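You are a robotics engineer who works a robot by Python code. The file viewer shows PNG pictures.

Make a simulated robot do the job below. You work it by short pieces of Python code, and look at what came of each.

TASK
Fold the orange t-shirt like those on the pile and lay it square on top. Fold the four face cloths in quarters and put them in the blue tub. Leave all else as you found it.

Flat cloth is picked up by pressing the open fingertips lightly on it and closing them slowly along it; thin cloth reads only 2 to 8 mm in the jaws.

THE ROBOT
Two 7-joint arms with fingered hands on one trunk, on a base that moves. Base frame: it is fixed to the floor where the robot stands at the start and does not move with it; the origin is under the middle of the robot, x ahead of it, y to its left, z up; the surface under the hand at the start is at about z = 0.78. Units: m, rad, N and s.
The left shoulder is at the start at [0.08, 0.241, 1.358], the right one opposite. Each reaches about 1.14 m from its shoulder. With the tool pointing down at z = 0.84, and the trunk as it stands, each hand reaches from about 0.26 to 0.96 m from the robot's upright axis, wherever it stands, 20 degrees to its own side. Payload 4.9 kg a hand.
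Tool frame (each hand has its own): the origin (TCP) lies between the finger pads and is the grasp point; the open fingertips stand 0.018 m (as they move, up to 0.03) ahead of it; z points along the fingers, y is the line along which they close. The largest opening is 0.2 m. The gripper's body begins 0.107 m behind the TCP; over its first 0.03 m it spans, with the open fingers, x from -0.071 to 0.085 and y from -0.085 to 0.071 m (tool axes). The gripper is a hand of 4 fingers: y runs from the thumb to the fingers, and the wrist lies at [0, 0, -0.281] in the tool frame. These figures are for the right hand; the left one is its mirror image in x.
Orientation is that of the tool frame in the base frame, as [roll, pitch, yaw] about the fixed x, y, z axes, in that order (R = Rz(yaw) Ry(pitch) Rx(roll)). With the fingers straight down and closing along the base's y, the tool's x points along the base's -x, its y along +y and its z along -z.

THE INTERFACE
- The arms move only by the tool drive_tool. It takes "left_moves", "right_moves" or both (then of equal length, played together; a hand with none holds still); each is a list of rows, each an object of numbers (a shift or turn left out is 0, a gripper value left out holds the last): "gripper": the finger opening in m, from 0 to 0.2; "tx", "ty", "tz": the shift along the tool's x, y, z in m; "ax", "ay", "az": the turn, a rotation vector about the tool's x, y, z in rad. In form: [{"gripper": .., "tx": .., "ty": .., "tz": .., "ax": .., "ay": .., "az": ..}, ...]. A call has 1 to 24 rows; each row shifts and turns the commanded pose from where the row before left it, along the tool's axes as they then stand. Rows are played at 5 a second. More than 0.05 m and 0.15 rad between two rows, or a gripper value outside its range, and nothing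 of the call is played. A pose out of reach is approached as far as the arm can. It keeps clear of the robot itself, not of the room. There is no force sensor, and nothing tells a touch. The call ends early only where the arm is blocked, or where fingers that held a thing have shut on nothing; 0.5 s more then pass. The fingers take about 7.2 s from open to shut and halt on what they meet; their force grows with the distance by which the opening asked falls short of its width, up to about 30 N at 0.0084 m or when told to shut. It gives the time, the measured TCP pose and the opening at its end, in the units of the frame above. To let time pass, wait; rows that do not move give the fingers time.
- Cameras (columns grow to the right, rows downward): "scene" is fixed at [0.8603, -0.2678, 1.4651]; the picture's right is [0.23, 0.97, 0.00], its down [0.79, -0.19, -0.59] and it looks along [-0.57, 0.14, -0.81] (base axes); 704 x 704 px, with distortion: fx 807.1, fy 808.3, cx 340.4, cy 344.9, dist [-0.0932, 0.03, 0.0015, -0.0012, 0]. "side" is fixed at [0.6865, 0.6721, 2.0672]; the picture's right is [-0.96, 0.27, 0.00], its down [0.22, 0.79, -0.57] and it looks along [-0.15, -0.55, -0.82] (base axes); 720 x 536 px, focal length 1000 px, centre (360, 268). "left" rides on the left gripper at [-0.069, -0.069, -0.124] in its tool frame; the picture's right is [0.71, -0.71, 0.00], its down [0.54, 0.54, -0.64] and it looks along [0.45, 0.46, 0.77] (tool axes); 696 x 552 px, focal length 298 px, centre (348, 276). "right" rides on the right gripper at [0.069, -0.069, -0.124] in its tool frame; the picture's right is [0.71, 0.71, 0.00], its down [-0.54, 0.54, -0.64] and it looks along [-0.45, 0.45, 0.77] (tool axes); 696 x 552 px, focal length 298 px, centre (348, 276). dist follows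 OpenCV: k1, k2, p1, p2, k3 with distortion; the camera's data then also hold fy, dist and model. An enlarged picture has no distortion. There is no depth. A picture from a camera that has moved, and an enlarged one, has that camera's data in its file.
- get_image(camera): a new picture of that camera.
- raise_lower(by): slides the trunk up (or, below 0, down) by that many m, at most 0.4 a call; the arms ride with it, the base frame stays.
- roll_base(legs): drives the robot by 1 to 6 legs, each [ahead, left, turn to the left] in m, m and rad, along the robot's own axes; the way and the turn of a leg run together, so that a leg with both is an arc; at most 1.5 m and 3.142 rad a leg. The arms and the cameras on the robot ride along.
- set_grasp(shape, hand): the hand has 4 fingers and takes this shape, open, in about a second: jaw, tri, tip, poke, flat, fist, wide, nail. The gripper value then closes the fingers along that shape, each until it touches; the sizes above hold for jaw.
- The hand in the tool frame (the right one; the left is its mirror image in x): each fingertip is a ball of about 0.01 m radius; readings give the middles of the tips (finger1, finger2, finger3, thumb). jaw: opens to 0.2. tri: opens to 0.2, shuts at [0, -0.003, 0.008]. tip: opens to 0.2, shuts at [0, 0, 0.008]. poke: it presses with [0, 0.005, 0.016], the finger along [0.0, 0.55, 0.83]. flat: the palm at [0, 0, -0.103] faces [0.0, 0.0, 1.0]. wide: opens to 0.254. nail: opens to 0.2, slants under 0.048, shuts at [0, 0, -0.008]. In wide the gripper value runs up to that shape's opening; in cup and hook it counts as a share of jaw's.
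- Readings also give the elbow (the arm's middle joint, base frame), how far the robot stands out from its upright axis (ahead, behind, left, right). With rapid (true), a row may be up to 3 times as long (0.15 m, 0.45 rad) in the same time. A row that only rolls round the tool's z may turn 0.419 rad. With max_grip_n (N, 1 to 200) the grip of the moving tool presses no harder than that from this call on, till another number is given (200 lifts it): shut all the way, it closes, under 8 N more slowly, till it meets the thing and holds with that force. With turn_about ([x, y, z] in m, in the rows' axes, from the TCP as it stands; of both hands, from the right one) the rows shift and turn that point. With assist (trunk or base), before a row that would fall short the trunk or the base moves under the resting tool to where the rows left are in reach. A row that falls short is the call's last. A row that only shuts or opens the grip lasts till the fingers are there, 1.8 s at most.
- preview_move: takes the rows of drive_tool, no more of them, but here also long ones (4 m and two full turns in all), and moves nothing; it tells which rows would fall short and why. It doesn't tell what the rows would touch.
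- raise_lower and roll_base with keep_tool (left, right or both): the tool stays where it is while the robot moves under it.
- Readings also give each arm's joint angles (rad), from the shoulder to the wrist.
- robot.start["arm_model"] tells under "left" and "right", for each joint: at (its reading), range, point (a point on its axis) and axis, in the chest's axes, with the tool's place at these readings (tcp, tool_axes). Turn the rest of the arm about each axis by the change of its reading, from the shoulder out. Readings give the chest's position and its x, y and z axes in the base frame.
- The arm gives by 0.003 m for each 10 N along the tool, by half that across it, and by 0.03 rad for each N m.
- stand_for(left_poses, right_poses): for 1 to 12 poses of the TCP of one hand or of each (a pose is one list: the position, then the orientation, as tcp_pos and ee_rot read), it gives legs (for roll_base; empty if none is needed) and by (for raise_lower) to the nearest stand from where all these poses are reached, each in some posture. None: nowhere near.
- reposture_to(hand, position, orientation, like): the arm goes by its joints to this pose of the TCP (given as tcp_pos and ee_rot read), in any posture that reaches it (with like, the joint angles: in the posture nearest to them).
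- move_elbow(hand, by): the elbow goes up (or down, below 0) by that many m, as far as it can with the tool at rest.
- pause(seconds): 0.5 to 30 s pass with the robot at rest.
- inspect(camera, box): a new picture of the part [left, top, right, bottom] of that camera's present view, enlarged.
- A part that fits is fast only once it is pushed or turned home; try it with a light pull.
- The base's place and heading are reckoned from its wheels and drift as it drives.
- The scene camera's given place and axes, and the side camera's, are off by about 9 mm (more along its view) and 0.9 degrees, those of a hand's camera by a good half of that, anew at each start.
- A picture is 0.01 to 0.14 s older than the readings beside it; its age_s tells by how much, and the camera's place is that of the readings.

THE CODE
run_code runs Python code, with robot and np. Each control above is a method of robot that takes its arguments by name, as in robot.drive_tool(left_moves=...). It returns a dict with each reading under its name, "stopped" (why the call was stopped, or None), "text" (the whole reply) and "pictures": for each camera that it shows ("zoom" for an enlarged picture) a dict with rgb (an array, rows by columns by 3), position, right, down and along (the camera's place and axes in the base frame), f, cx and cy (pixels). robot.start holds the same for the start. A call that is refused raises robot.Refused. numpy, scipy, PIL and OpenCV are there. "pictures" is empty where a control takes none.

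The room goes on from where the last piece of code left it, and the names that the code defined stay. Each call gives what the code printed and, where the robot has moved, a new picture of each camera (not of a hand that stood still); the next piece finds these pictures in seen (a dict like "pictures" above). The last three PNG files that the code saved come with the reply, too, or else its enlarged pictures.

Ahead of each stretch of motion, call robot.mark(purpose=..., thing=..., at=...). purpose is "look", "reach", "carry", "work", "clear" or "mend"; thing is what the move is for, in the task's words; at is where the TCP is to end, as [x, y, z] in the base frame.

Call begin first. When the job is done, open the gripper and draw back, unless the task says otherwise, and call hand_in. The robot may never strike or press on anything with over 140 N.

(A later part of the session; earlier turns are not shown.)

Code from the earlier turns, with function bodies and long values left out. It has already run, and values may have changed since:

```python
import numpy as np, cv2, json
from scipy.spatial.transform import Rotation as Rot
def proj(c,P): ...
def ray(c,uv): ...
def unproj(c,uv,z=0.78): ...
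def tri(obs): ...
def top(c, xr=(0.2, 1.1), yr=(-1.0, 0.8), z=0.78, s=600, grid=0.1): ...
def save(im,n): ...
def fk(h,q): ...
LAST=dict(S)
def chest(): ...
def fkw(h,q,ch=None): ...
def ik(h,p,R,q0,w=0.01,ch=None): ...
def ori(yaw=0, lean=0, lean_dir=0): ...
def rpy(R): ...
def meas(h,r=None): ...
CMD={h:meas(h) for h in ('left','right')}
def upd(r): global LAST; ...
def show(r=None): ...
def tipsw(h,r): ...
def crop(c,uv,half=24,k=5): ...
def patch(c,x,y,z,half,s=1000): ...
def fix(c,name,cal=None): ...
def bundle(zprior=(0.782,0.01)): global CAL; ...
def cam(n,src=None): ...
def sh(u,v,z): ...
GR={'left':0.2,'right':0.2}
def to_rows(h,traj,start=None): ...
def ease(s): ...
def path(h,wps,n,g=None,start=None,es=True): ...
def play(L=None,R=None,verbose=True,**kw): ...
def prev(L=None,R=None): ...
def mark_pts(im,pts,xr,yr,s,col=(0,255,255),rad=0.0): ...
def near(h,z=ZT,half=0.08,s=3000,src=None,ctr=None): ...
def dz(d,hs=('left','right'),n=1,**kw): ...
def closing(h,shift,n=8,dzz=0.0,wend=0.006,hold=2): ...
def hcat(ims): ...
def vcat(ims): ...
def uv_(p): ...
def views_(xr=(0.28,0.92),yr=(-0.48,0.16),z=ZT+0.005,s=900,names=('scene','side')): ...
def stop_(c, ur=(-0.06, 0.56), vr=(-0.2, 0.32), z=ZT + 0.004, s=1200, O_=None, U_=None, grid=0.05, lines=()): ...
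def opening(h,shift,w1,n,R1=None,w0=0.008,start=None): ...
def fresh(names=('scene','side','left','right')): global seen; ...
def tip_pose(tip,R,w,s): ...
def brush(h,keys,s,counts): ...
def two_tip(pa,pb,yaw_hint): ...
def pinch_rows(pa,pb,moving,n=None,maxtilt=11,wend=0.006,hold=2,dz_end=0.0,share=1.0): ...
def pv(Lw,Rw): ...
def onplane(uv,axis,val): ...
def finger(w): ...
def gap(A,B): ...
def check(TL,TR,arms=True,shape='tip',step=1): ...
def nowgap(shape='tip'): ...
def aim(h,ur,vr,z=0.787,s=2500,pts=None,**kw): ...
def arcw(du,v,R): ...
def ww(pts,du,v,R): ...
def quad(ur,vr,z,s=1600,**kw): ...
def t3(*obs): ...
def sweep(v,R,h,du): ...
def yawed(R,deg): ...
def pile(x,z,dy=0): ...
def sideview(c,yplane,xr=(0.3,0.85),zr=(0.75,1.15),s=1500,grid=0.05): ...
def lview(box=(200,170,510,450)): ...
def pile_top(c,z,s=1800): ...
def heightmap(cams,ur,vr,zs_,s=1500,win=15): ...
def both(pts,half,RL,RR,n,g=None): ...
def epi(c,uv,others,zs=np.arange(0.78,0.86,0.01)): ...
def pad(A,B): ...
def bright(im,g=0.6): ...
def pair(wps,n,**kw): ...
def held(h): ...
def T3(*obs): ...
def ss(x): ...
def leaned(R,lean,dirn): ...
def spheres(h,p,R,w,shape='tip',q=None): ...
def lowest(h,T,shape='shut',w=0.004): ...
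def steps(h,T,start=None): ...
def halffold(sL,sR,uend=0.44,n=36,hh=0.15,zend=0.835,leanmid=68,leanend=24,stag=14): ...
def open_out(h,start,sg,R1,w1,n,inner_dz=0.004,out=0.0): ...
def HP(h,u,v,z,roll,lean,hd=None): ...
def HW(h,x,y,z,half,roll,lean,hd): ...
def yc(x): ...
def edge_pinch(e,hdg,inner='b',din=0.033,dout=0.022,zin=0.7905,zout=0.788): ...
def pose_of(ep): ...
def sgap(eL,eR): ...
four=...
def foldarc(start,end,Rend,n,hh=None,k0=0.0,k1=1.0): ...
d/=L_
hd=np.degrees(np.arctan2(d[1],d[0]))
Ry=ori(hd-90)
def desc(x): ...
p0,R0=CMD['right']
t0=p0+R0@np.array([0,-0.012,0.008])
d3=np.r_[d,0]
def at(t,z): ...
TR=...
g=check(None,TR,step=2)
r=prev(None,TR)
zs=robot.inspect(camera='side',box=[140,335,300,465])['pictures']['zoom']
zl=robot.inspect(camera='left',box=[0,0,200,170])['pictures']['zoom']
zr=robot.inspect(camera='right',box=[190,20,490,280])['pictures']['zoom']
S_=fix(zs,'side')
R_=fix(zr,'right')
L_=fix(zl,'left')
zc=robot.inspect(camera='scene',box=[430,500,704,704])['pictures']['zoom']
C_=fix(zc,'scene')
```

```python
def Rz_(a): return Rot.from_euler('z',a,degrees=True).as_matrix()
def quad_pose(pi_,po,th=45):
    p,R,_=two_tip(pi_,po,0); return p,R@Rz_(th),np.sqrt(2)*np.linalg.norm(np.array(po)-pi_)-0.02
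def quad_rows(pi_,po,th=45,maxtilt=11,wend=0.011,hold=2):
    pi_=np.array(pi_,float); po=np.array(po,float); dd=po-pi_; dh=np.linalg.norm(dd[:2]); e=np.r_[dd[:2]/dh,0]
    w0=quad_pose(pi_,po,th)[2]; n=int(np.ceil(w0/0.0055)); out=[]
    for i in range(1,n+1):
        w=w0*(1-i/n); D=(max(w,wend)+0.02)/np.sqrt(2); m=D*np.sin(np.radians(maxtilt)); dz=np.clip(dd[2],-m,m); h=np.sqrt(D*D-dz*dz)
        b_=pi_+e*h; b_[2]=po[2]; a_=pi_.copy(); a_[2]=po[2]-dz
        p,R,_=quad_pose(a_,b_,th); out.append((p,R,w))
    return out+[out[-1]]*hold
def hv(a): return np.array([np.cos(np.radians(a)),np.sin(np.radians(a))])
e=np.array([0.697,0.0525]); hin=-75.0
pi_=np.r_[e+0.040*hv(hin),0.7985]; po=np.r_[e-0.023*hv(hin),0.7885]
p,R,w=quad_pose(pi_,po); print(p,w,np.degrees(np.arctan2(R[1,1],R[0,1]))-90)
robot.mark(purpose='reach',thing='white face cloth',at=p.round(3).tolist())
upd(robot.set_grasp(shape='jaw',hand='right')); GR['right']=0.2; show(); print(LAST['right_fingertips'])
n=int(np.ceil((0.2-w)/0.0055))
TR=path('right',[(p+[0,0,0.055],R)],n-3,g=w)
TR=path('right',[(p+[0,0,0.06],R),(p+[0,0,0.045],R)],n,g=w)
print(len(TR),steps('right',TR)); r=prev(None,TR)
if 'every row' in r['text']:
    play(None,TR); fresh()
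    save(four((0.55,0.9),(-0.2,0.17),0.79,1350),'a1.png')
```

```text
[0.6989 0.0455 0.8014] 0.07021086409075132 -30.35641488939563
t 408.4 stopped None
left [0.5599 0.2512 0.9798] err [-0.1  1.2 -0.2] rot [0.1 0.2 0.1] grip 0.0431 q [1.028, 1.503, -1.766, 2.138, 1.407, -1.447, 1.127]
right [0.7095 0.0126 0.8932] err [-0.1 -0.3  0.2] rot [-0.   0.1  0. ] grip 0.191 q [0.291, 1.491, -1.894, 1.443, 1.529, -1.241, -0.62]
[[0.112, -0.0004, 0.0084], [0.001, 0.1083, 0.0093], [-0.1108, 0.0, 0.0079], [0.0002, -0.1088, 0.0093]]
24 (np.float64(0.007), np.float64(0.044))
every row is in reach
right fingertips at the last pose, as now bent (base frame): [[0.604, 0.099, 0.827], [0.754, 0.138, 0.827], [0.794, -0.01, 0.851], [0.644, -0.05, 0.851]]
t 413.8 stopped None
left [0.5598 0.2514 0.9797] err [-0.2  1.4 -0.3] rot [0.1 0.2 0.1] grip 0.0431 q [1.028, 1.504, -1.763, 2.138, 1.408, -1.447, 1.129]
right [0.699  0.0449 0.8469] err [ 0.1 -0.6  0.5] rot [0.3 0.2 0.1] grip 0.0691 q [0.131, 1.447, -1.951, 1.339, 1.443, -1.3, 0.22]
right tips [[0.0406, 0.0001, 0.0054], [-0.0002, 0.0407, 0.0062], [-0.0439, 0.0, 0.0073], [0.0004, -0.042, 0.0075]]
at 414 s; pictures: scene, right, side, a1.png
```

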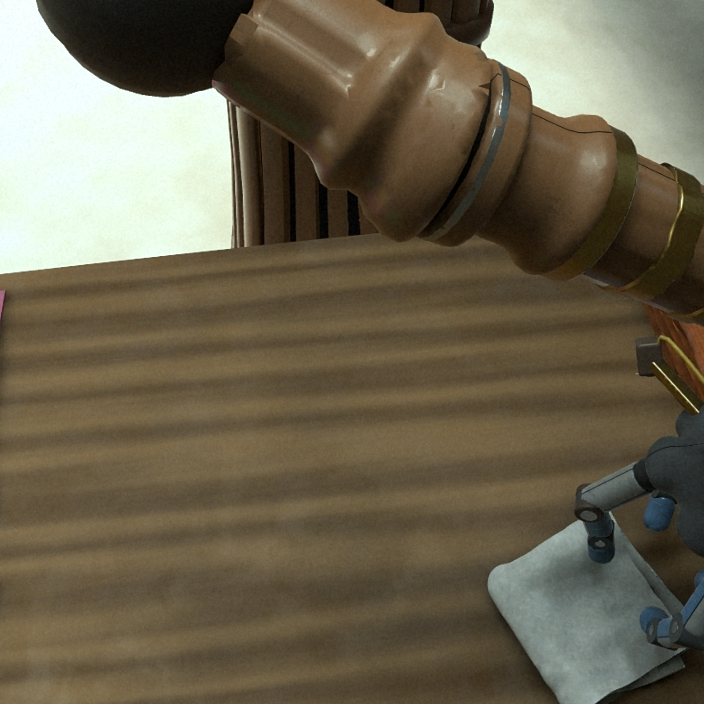

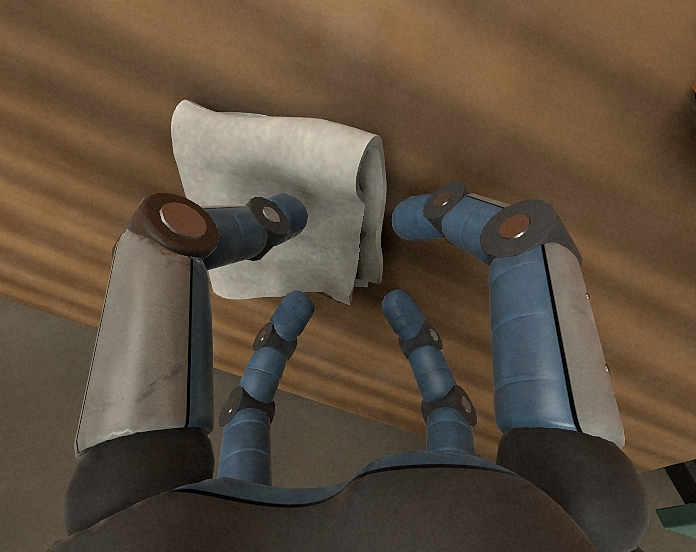

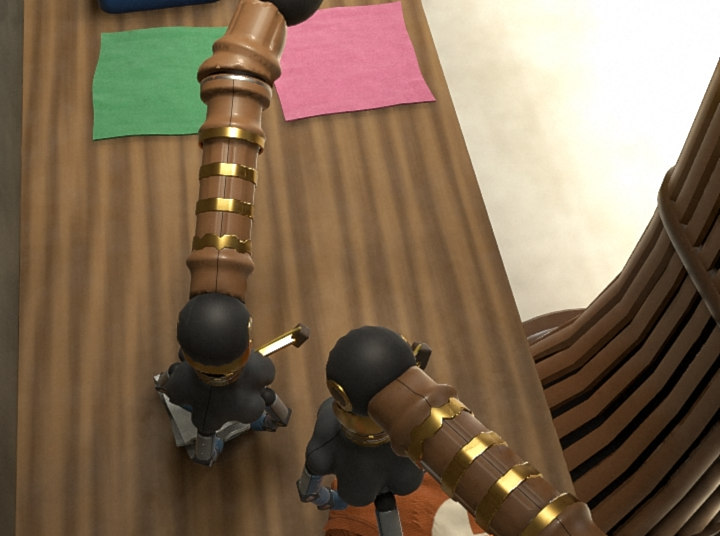

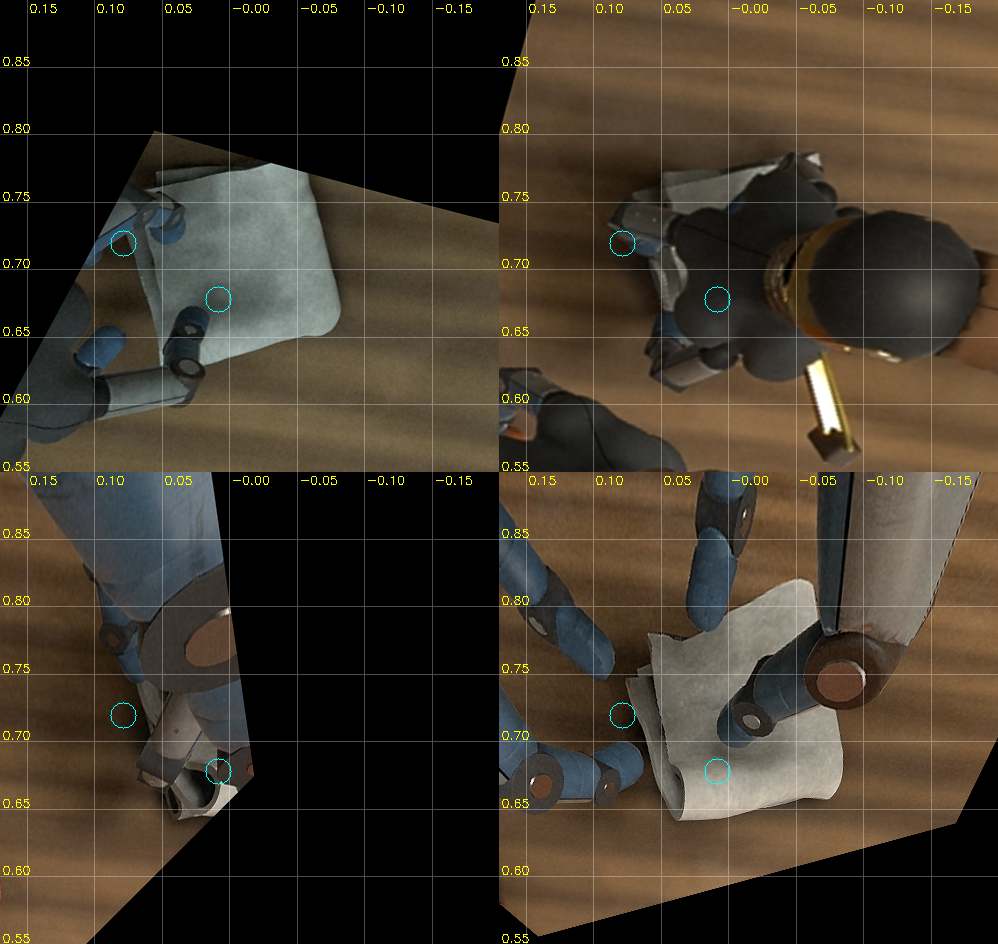

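```python
pi_=np.r_[e+0.037*hv(hin),0.7985]; po=np.r_[e-0.026*hv(hin),0.7885]
p,R,w=quad_pose(pi_,po)
TR=path('right',[(p,R)],4)+quad_rows(pi_,po)
print(len(TR),steps('right',TR))
play(None,TR); fresh()
print(held('right'))
save(robot.inspect(camera='right',box=[170,80,480,340])['pictures']['zoom']['rgb'],'a1.png')
save(robot.inspect(camera='scene',box=[430,480,704,704])['pictures']['zoom']['rgb'],'a2.png')
```

```text
19 (np.float64(0.014), np.float64(0.013))
t 417.7 stopped None
left [0.5596 0.2515 0.9798] err [-0.4  1.5 -0.2] rot [0.1 0.1 0.1] grip 0.0431 q [1.026, 1.503, -1.766, 2.136, 1.407, -1.447, 1.127]
right [0.7033 0.0308 0.8032] err [-0.1  2.2  4.8] rot [ 0.2  0.3 -0. ] grip 0.0378 q [0.11, 1.389, -1.99, 1.265, 1.401, -1.276, 0.201]
right tips [[0.0147, 0.0003, 0.0018], [0.0016, 0.0159, 0.0011], [-0.0162, 0.0017, 0.0018], [0.0, -0.0218, 0.0054]]
True
at 418 s; pictures: scene, right, side, a1.png, a2.png
```

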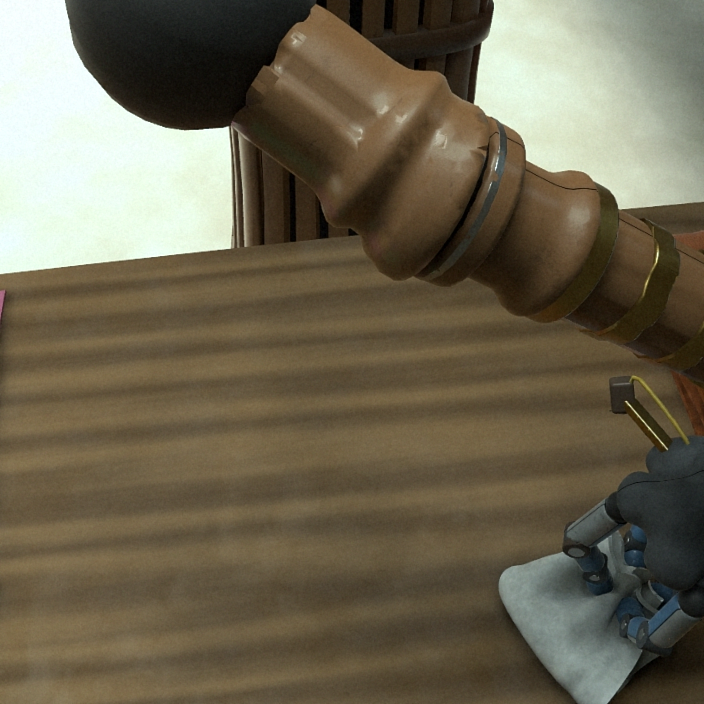

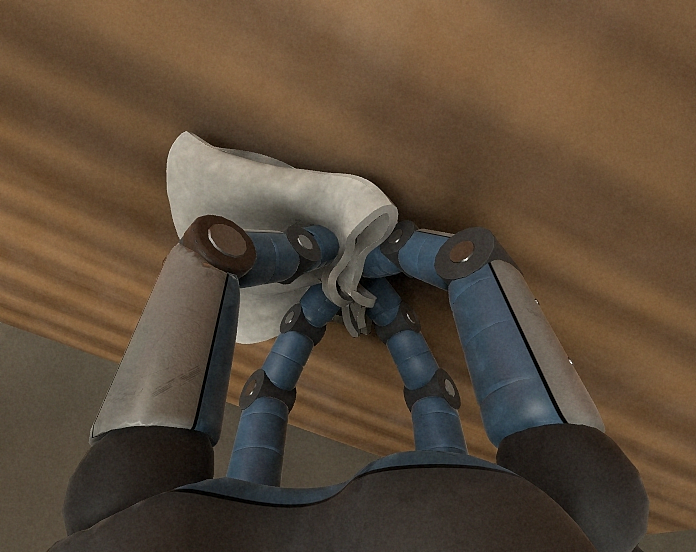

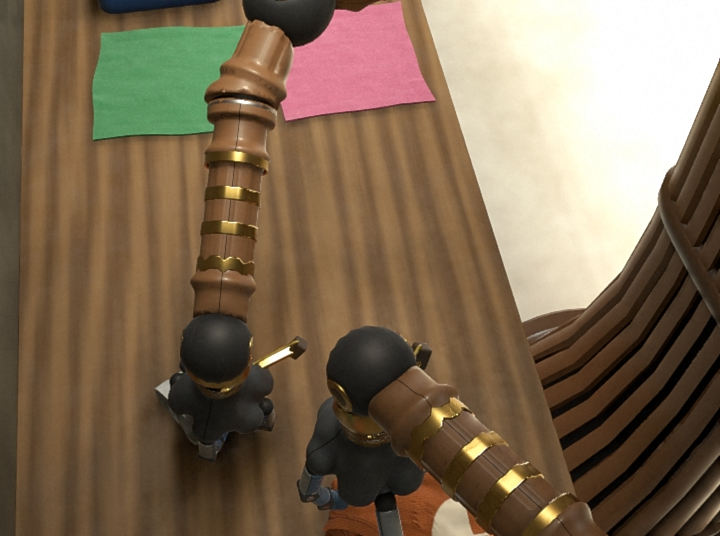

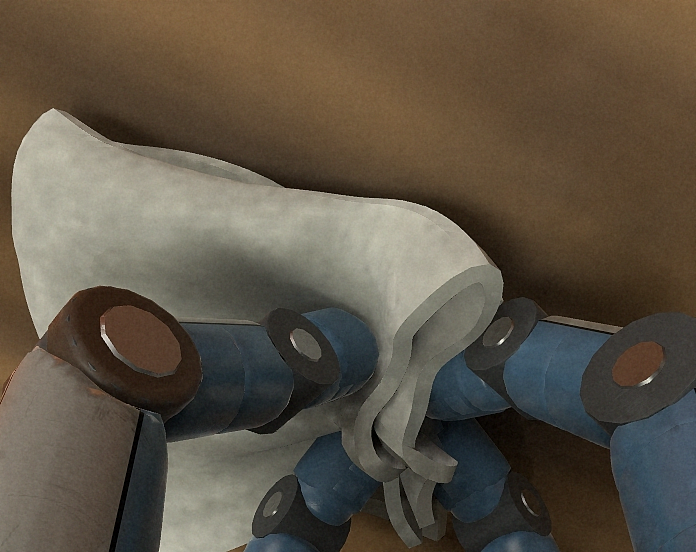

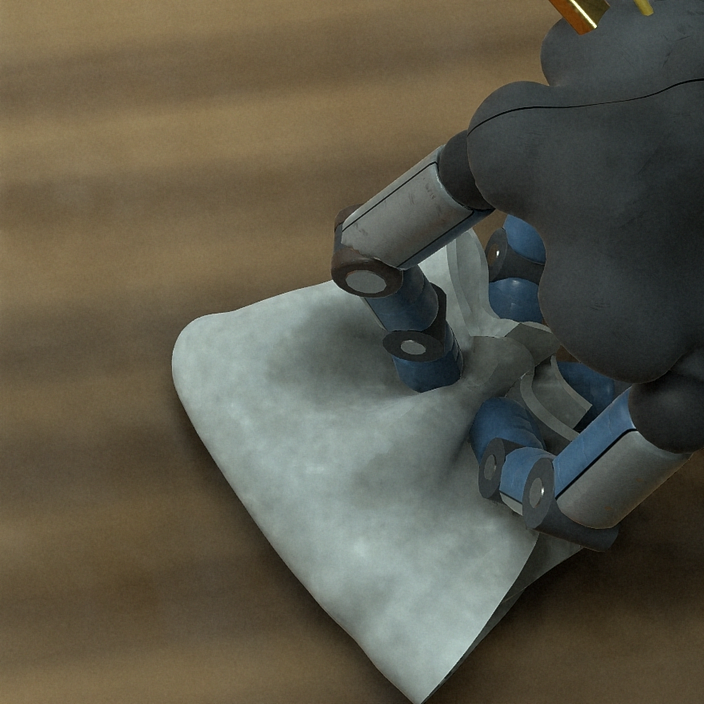

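```python
p0,R0=CMD['right']; Rc=ori(-30)
robot.mark(purpose='carry',thing='white face cloth',at=[0.65,-0.96,0.82])
TR=path('right',[(p0+[0.004,-0.015,0.05],R0),((0.712,-0.025,0.915),Rc),((0.70,-0.07,0.97),Rc)],10)
r=prev(None,TR)
if 'every row' in r['text']:
    play(None,TR); fresh()
    save(robot.inspect(camera='side',box=[110,220,310,420])['pictures']['zoom']['rgb'],'a1.png')
    save(robot.inspect(camera='right',box=[200,60,500,340])['pictures']['zoom']['rgb'],'a2.png')
    save(robot.inspect(camera='scene',box=[380,460,660,704])['pictures']['zoom']['rgb'],'a3.png')
```

```text
every row is in reach
right fingertips at the last pose, as now bent (base frame): [[0.687, -0.063, 0.969], [0.707, -0.056, 0.97], [0.715, -0.077, 0.968], [0.689, -0.09, 0.965]]
t 420.1 stopped None
left [0.5598 0.2509 0.9801] err [-0.2  0.9  0.1] rot [0.1 0.1 0.1] grip 0.0431 q [1.028, 1.508, -1.758, 2.14, 1.415, -1.45, 1.127]
right [ 0.7    -0.0714  0.9707] err [ 0.  -1.4  0.7] rot [ 0.1 -0.3  0.1] grip 0.0307 q [0.492, 1.607, -1.836, 1.642, 1.585, -1.3, 0.094]
right tips [[0.0143, -0.0005, 0.0035], [0.0005, 0.0157, 0.0035], [-0.016, 0.0007, 0.0041], [0.0003, -0.0198, 0.0052]]
at 420 s; pictures: scene, right, side, a1.png, a2.png, a3.png
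```

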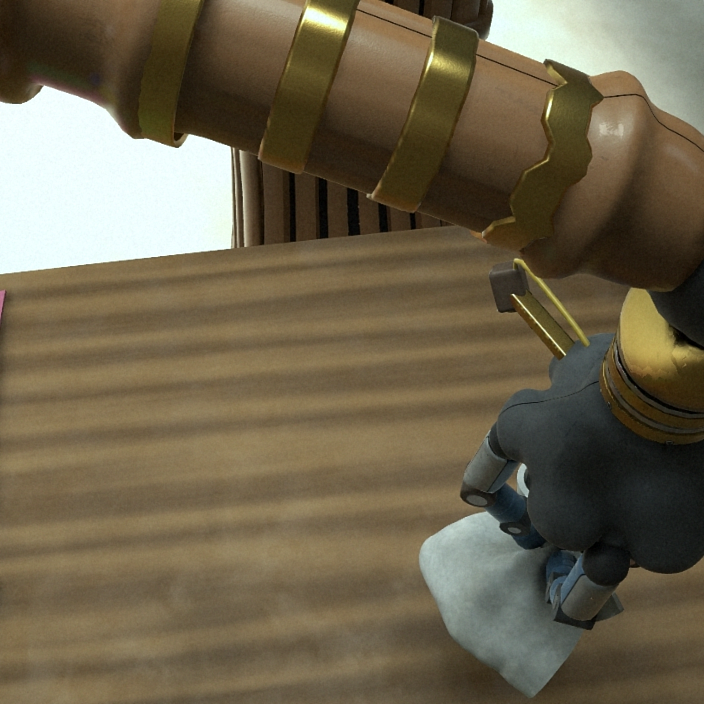

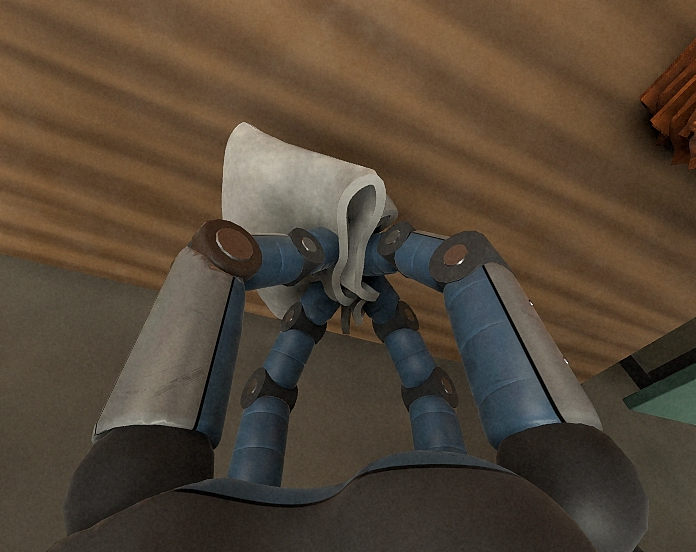

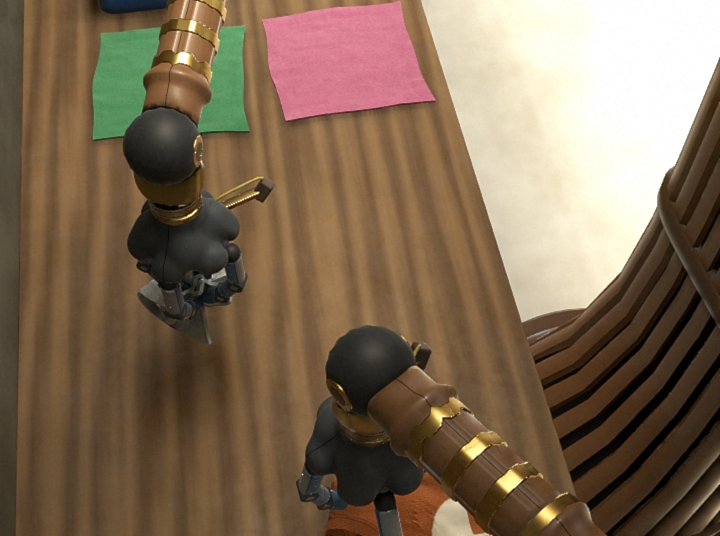

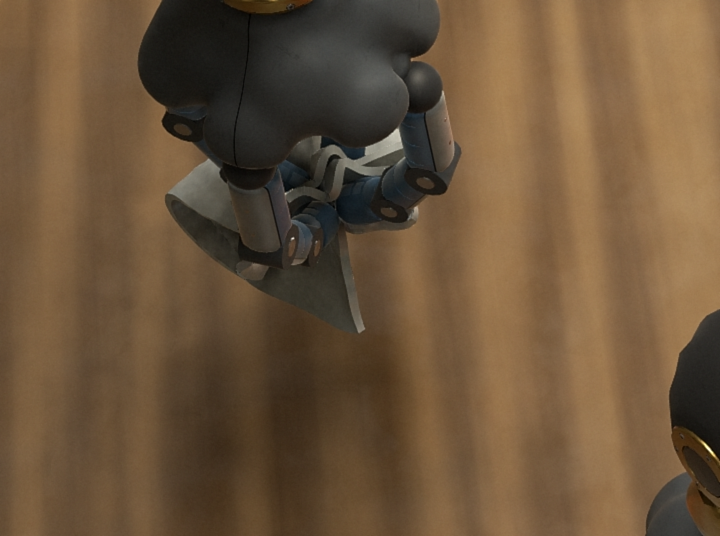

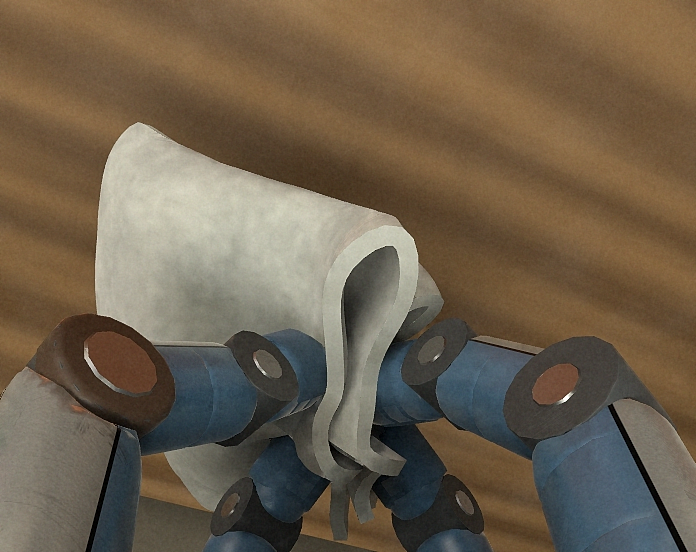

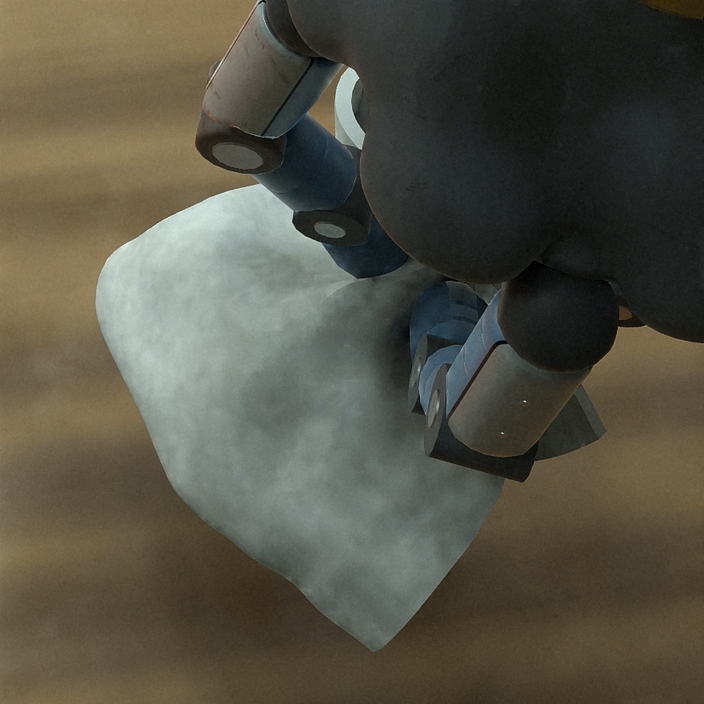

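```python
S_=fix(robot.inspect(camera='side',box=[110,220,310,420])['pictures']['zoom'],'side')
R_=fix(robot.inspect(camera='right',box=[200,60,500,340])['pictures']['zoom'],'right')
C_=fix(robot.inspect(camera='scene',box=[380,460,660,704])['pictures']['zoom'],'scene')
print('spine near'); a=T3((R_,(138,124)),(C_,(105,265)))
print('spine far'); b=T3((S_,(167,198)),(C_,(376,651)))
for z in np.arange(0.86,0.98,0.01):
    q=unproj(S_,np.array([361,331.]),z); print(round(z,2),q.round(3),round(np.linalg.norm(q-b),3),proj(C_,q).round(),proj(R_,q).round())
print('lower tube'); T3((S_,(416,218)),(R_,(441,300)))
save(robot.inspect(camera='side',box=[130,260,260,360])['pictures']['zoom']['rgb'],'a1.png')
save(robot.inspect(camera='right',box=[300,190,430,350])['pictures']['zoom']['rgb'],'a2.png')
```

```text
spine near
[ 0.6578 -0.1472  0.9038] uv [0.6578 0.1472] [array([-3.8, -3.8]), array([4.4, 1.5])]
spine far
[ 0.7784 -0.1171  0.9257] uv [0.7784 0.1171] [array([-3.8,  1.8]), array([-4.4, -7.6])]
0.86 [ 0.698 -0.056  0.86 ] 0.121 [412. 370.] [380. 256.]
0.87 [ 0.697 -0.05   0.87 ] 0.119 [437. 354.] [395. 270.]
0.88 [ 0.697 -0.044  0.88 ] 0.118 [463. 338.] [411. 285.]
0.89 [ 0.697 -0.038  0.89 ] 0.119 [489. 322.] [428. 301.]
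0.9 [ 0.697 -0.032  0.9  ] 0.12 [516. 305.] [446. 318.]
0.91 [ 0.697 -0.026  0.91 ] 0.123 [544. 287.] [465. 335.]
0.92 [ 0.697 -0.02   0.92 ] 0.127 [572. 270.] [485. 354.]
0.93 [ 0.697 -0.014  0.93 ] 0.131 [601. 252.] [506. 374.]
0.94 [ 0.697 -0.008  0.94 ] 0.137 [631. 233.] [529. 395.]
0.95 [ 0.697 -0.002  0.95 ] 0.143 [662. 214.] [554. 418.]
0.96 [0.697 0.004 0.96 ] 0.15 [693. 194.] [580. 443.]
0.97 [0.696 0.01  0.97 ] 0.157 [726. 174.] [609. 469.]
lower tube
[ 0.6613 -0.0544  0.957 ] uv [0.6613 0.0544] [array([-4.4, -1.4]), array([ 6. , -6.6])]
at 420 s; pictures: a1.png, a2.png
```

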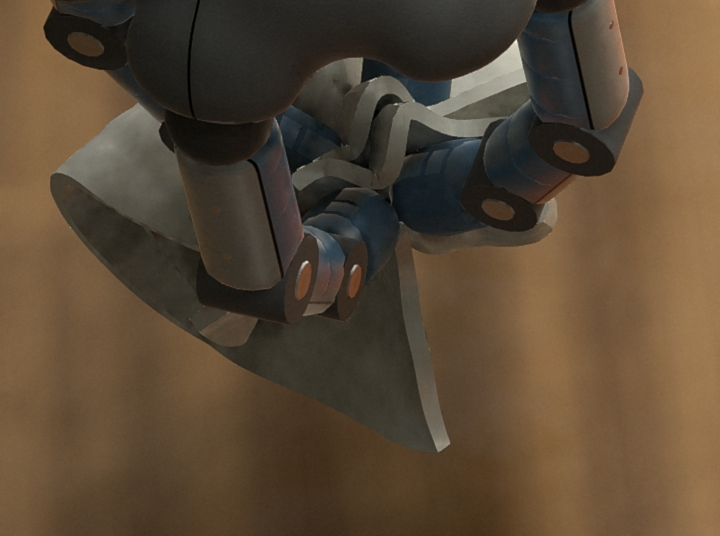

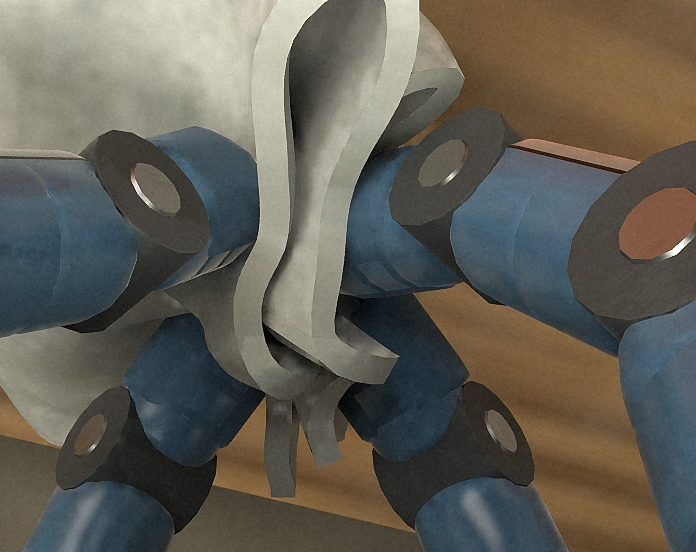

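```python
PRE=dict(seen)
TR=path('right',[((0.69,-0.255,1.01),Rc)],8)
r=prev(None,TR)
if 'every row' in r['text']:
    play(None,TR,verbose=False)
    b0=np.array(LAST['robot x, y, heading'])
    r=upd(robot.roll_base(legs=[[-0.06,-0.645,0.0]])); print(r['text'][:600])
    for h in ('left','right'): CMD[h]=meas(h)
    show(); print(LAST['robot x, y, heading'])
    fresh()
```

```text
every row is in reach
right fingertips at the last pose, as now bent (base frame): [[0.678, -0.249, 1.007], [0.697, -0.242, 1.007], [0.704, -0.263, 1.006], [0.68, -0.273, 1.005]]
clock: 426.8
left_tcp_pos: [0.4931, -0.3956, 0.98]
left_ee_rot: [-3.138, -0.002, 1.578]
left_grip_width: 0.0431
left_shape: tip
left_fingertips: [[-0.1463, 0.0011, -0.0117], [-0.0003, 0.0324, 0.0093], [0.1458, 0.0001, -0.0126], [0.0004, -0.032, 0.009]]
left_joint angles: [1.028, 1.506, -1.761, 2.138, 1.412, -1.449, 1.127]
left_elbow: [0.277, -0.046, 1.319]
right_tcp_pos: [0.6261, -0.9018, 1.0102]
right_ee_rot: [3.142, -0.004, 2.625]
right_grip_width: 0.0307
right_shape: jaw
right_fingertips: [[0.0143, -0.0005, 0.0035], [0.0005, 0.0157, 0.0035], [-0.016, 0.0007, 0.0041], [0.0003, -0.0198, 0.005
t 426.8 stopped None
left [ 0.4931 -0.3956  0.98  ] err [0. 0. 0.] rot [0. 0. 0.] grip 0.0431 q [1.028, 1.506, -1.761, 2.138, 1.412, -1.449, 1.127]
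right [ 0.6261 -0.9018  1.0102] err [0. 0. 0.] rot [0. 0. 0.] grip 0.0307 q [0.838, 1.677, -1.812, 1.761, 1.635, -1.314, -0.147]
[-0.0645, -0.6482, 0.008]
at 427 s; pictures: scene, right, left, side
```

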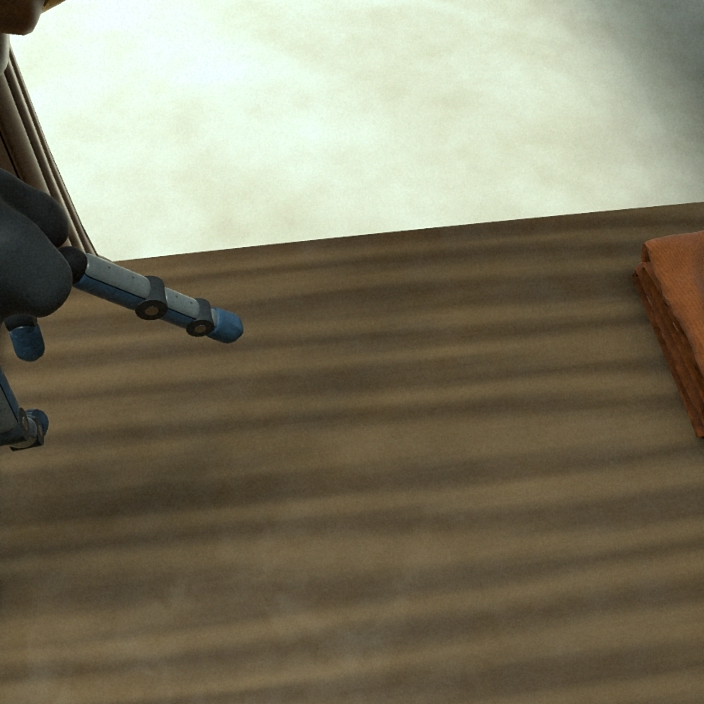

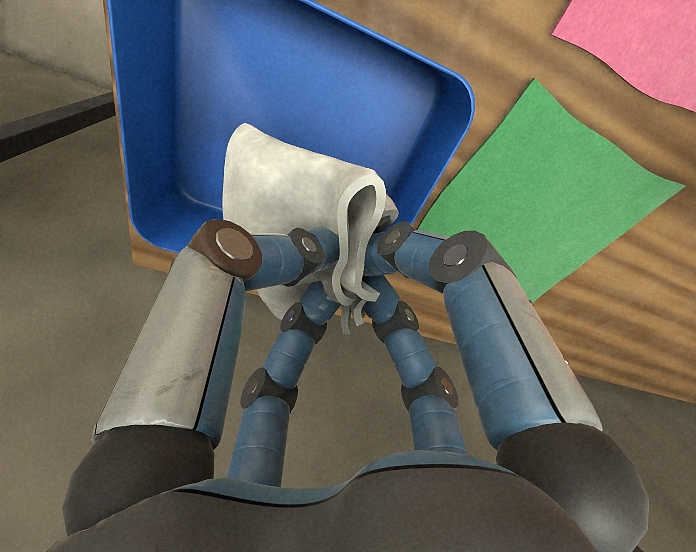

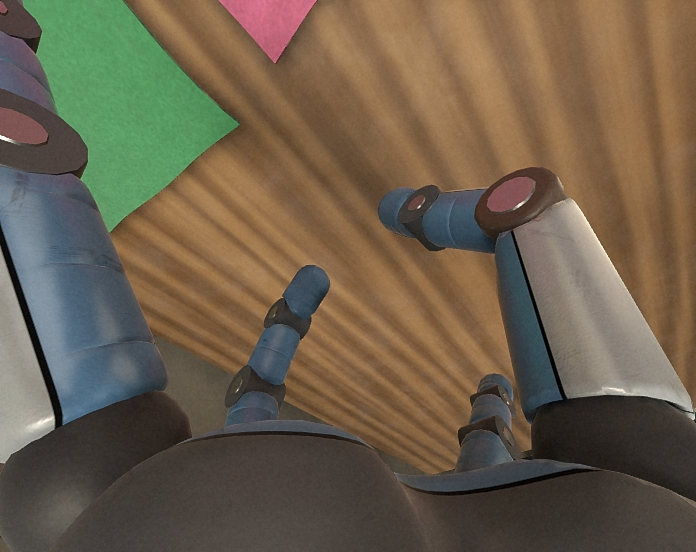

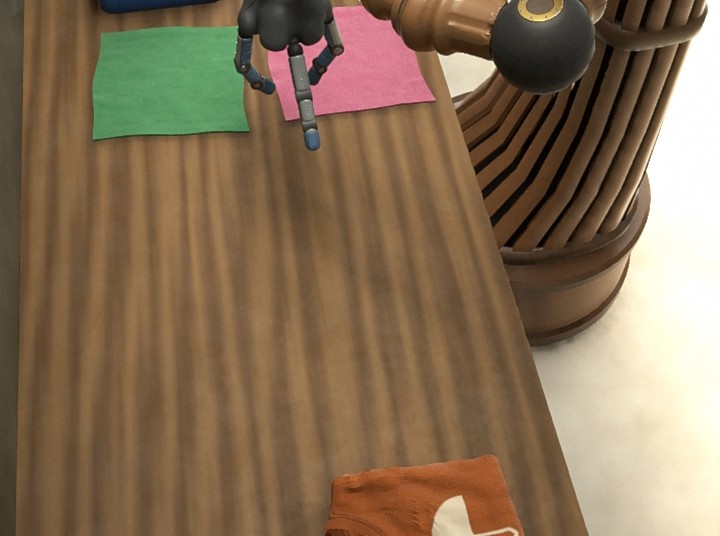

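```python
cR=cam('right'); cL=cam('left'); cS=cam('side'); print(cS['position'],cam('side',PRE)['position'])
u=lambda c,a,b,z=0.782: unproj(c,np.array([a,b],float),z)[:2].round(4)
print('green near-left',u(cS,249.5,131),u(cL,240,125),u(cR,685,186))
print('green near-right',u(cam('side',PRE),245,25),u(cR,534,78))
print('green far-left',u(cS,93,139))
print('pink far-left',u(cS,286,120),u(cL,275,63)); print('pink far-right',u(cam('side',PRE),262,19),u(cR,552,35))
TUBV2=dict(seen)
save(hcat([top(cR,(0.45,0.9),(-1.2,-0.75),z,1150,0.05) for z in (0.783,0.88)]),'a1.png')
save(robot.inspect(camera='right',box=[90,0,490,300])['pictures']['zoom']['rgb'],'a2.png')
```

```text
[0.6858 0.6592 2.0549] [0.6858 0.6592 2.0549]
green near-left [ 0.5582 -0.4943] [ 0.5579 -0.4852] [ 0.5596 -0.483 ]
green near-right [ 0.5129 -0.7519] [ 0.5149 -0.7395]
green far-left [ 0.8163 -0.5455]
pink far-left [ 0.4928 -0.5026] [ 0.4922 -0.4909]
pink far-right [ 0.4793 -0.7595] [ 0.482  -0.7456]
at 427 s; pictures: a1.png, a2.png
```

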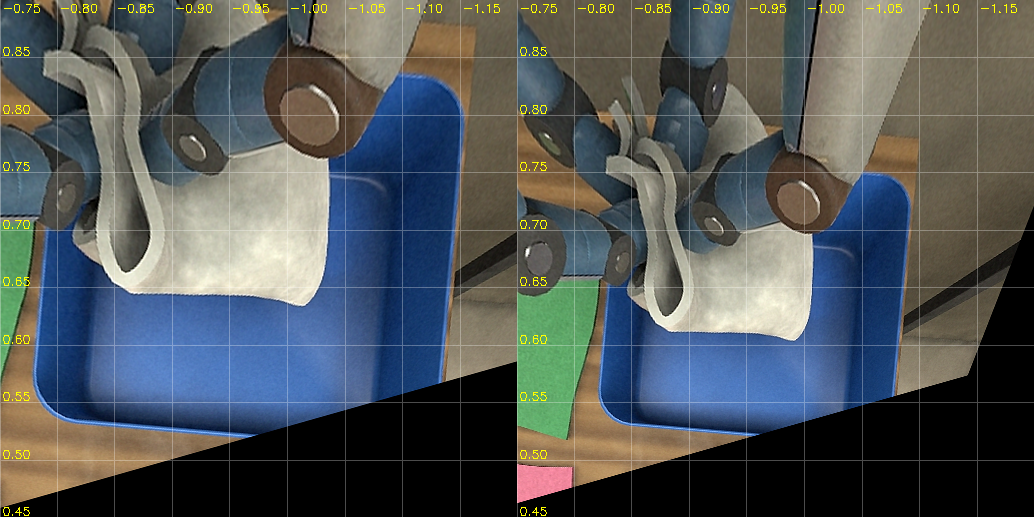

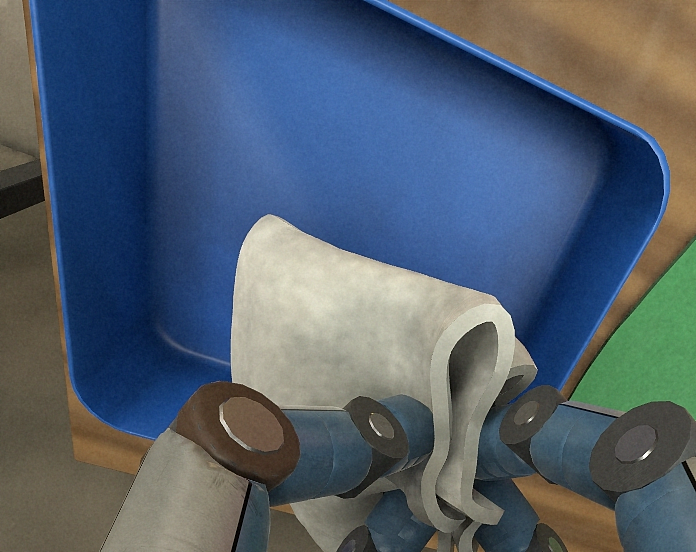

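```python
Rt=ori(-49.5); Rt2=leaned(Rt,8,-94.5)
TR=path('right',[((0.655,-0.905,0.965),ori(-44)),((0.667,-0.912,0.89),Rt),((0.640,-0.942,0.848),Rt2),((0.637,-0.945,0.814),Rt2)],17)
print(steps('right',TR)); print([t[0].round(3).tolist() for t in TR]); r=prev(None,TR)
if 'every row' in r['text']:
    robot.mark(purpose='carry',thing='white face cloth',at=[0.637,-0.945,0.814])
    play(None,TR); fresh(('right',))
    save(robot.inspect(camera='right',box=[130,60,530,380])['pictures']['zoom']['rgb'],'a1.png')
```

```text
(np.float64(0.021), np.float64(0.053))
[[0.629, -0.902, 1.008], [0.634, -0.902, 1.004], [0.639, -0.902, 0.998], [0.644, -0.903, 0.99], [0.649, -0.904, 0.98], [0.654, -0.905, 0.968], [0.658, -0.906, 0.954], [0.662, -0.907, 0.934], [0.665, -0.909, 0.913], [0.667, -0.911, 0.894], [0.664, -0.917, 0.88], [0.653, -0.929, 0.868], [0.643, -0.939, 0.856], [0.639, -0.943, 0.845], [0.638, -0.944, 0.833], [0.637, -0.945, 0.822], [0.637, -0.945, 0.814]]
every row is in reach
right fingertips at the last pose, as now bent (base frame): [[0.628, -0.934, 0.81], [0.648, -0.934, 0.809], [0.648, -0.956, 0.811], [0.622, -0.958, 0.811]]
t 430.7 stopped None
left [ 0.493  -0.3953  0.9799] err [-0.1  0.3 -0.1] rot [ 0.  -0.1 -0. ] grip 0.0431 q [1.028, 1.504, -1.761, 2.138, 1.412, -1.449, 1.127]
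right [ 0.6372 -0.9451  0.8149] err [ 0.2 -0.1  0.9] rot [-0.1 -0.1  0.2] grip 0.0307 q [0.73, 1.471, -2.061, 1.543, 1.379, -1.194, 0.197]
right tips [[0.0136, -0.0012, 0.0029], [0.0019, 0.0146, 0.0036], [-0.0159, 0.0015, 0.0027], [0.0003, -0.0198, 0.0052]]
at 431 s; pictures: scene, right, side, a1.png
```

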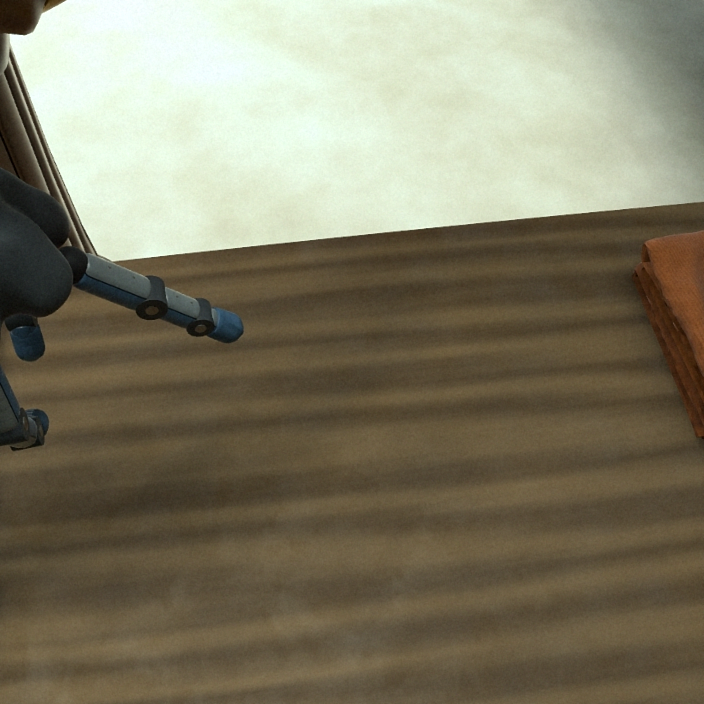

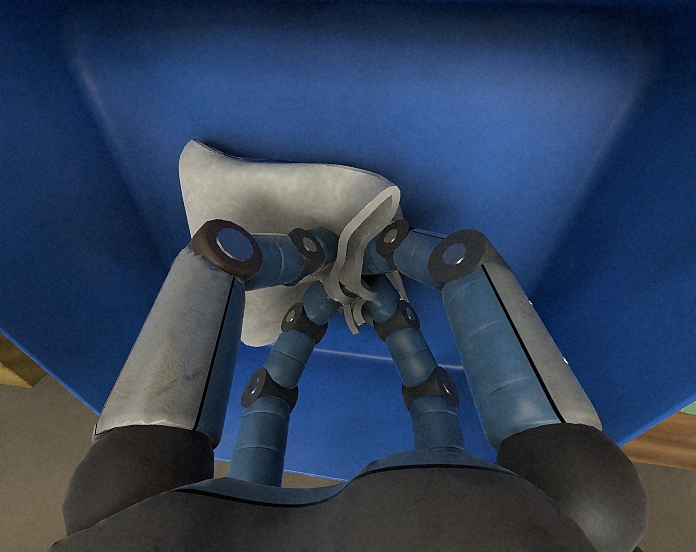

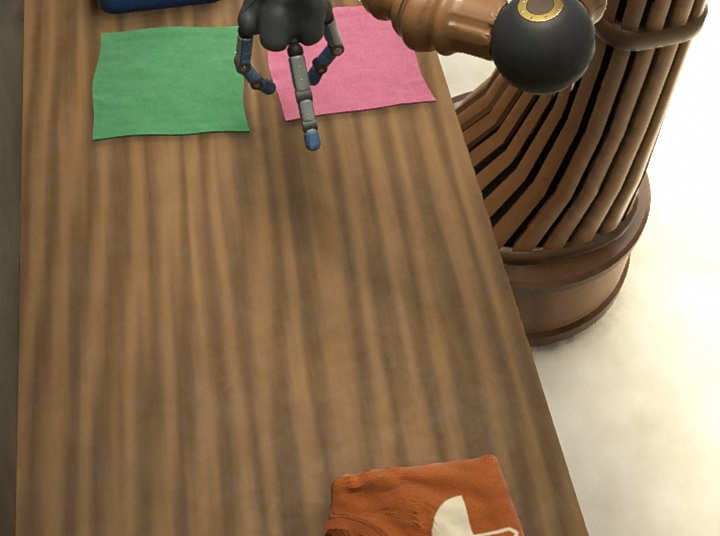

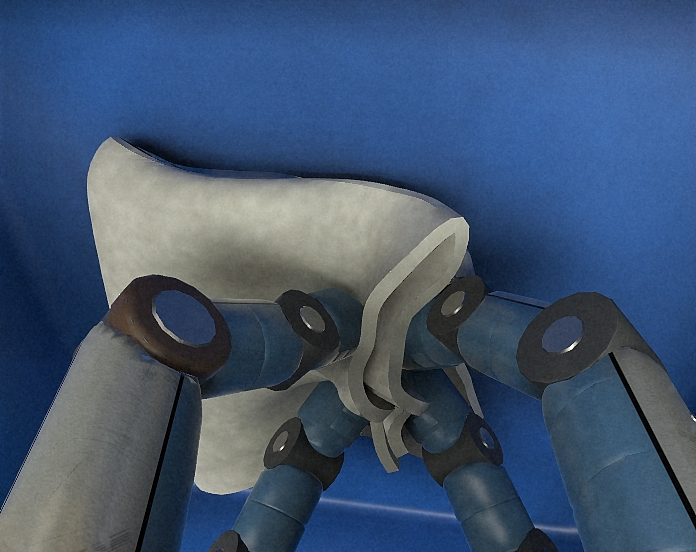

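```python
p0,R0=CMD['right']
robot.mark(purpose='clear',thing='white face cloth',at=[0.62,-0.90,0.96])
TR=opening('right',[0.001,0.012,0.012],0.062,8,R1=Rt,w0=0.02)
TR+=path('right',[((0.638,-0.930,0.88),Rt),((0.625,-0.90,0.96),Rt)],8,start=TR[-1][:2])
print(steps('right',TR)); r=prev(None,TR)
if 'every row' in r['text']:
    play(None,TR); fresh()
    save(robot.inspect(camera='right',box=[100,20,420,280])['pictures']['zoom']['rgb'],'a1.png')
    save(top(cam('right'),(0.45,0.85),(-1.15,-0.75),0.795,2000,0.05),'a2.png')
```

```text
(np.float64(0.022), np.float64(0.017))
every row is in reach
right fingertips at the last pose, as now bent (base frame): [[0.615, -0.889, 0.957], [0.635, -0.888, 0.957], [0.636, -0.911, 0.957], [0.61, -0.912, 0.955]]
t 434.3 stopped None
left [ 0.4931 -0.3954  0.9799] err [ 0.   0.2 -0.1] rot [0. 0. 0.] grip 0.0431 q [1.028, 1.508, -1.756, 2.14, 1.417, -1.452, 1.127]
right [ 0.6252 -0.9001  0.9606] err [ 0.2 -0.1  0.6] rot [-0.  -0.1  0. ] grip 0.0611 q [0.824, 1.625, -1.868, 1.749, 1.569, -1.265, 0.215]
right tips [[0.0412, 0.0004, 0.0076], [-0.0002, 0.0401, 0.0078], [-0.0411, -0.0001, 0.0079], [0.0006, -0.0412, 0.0083]]
at 434 s; pictures: scene, right, side, a1.png, a2.png
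```

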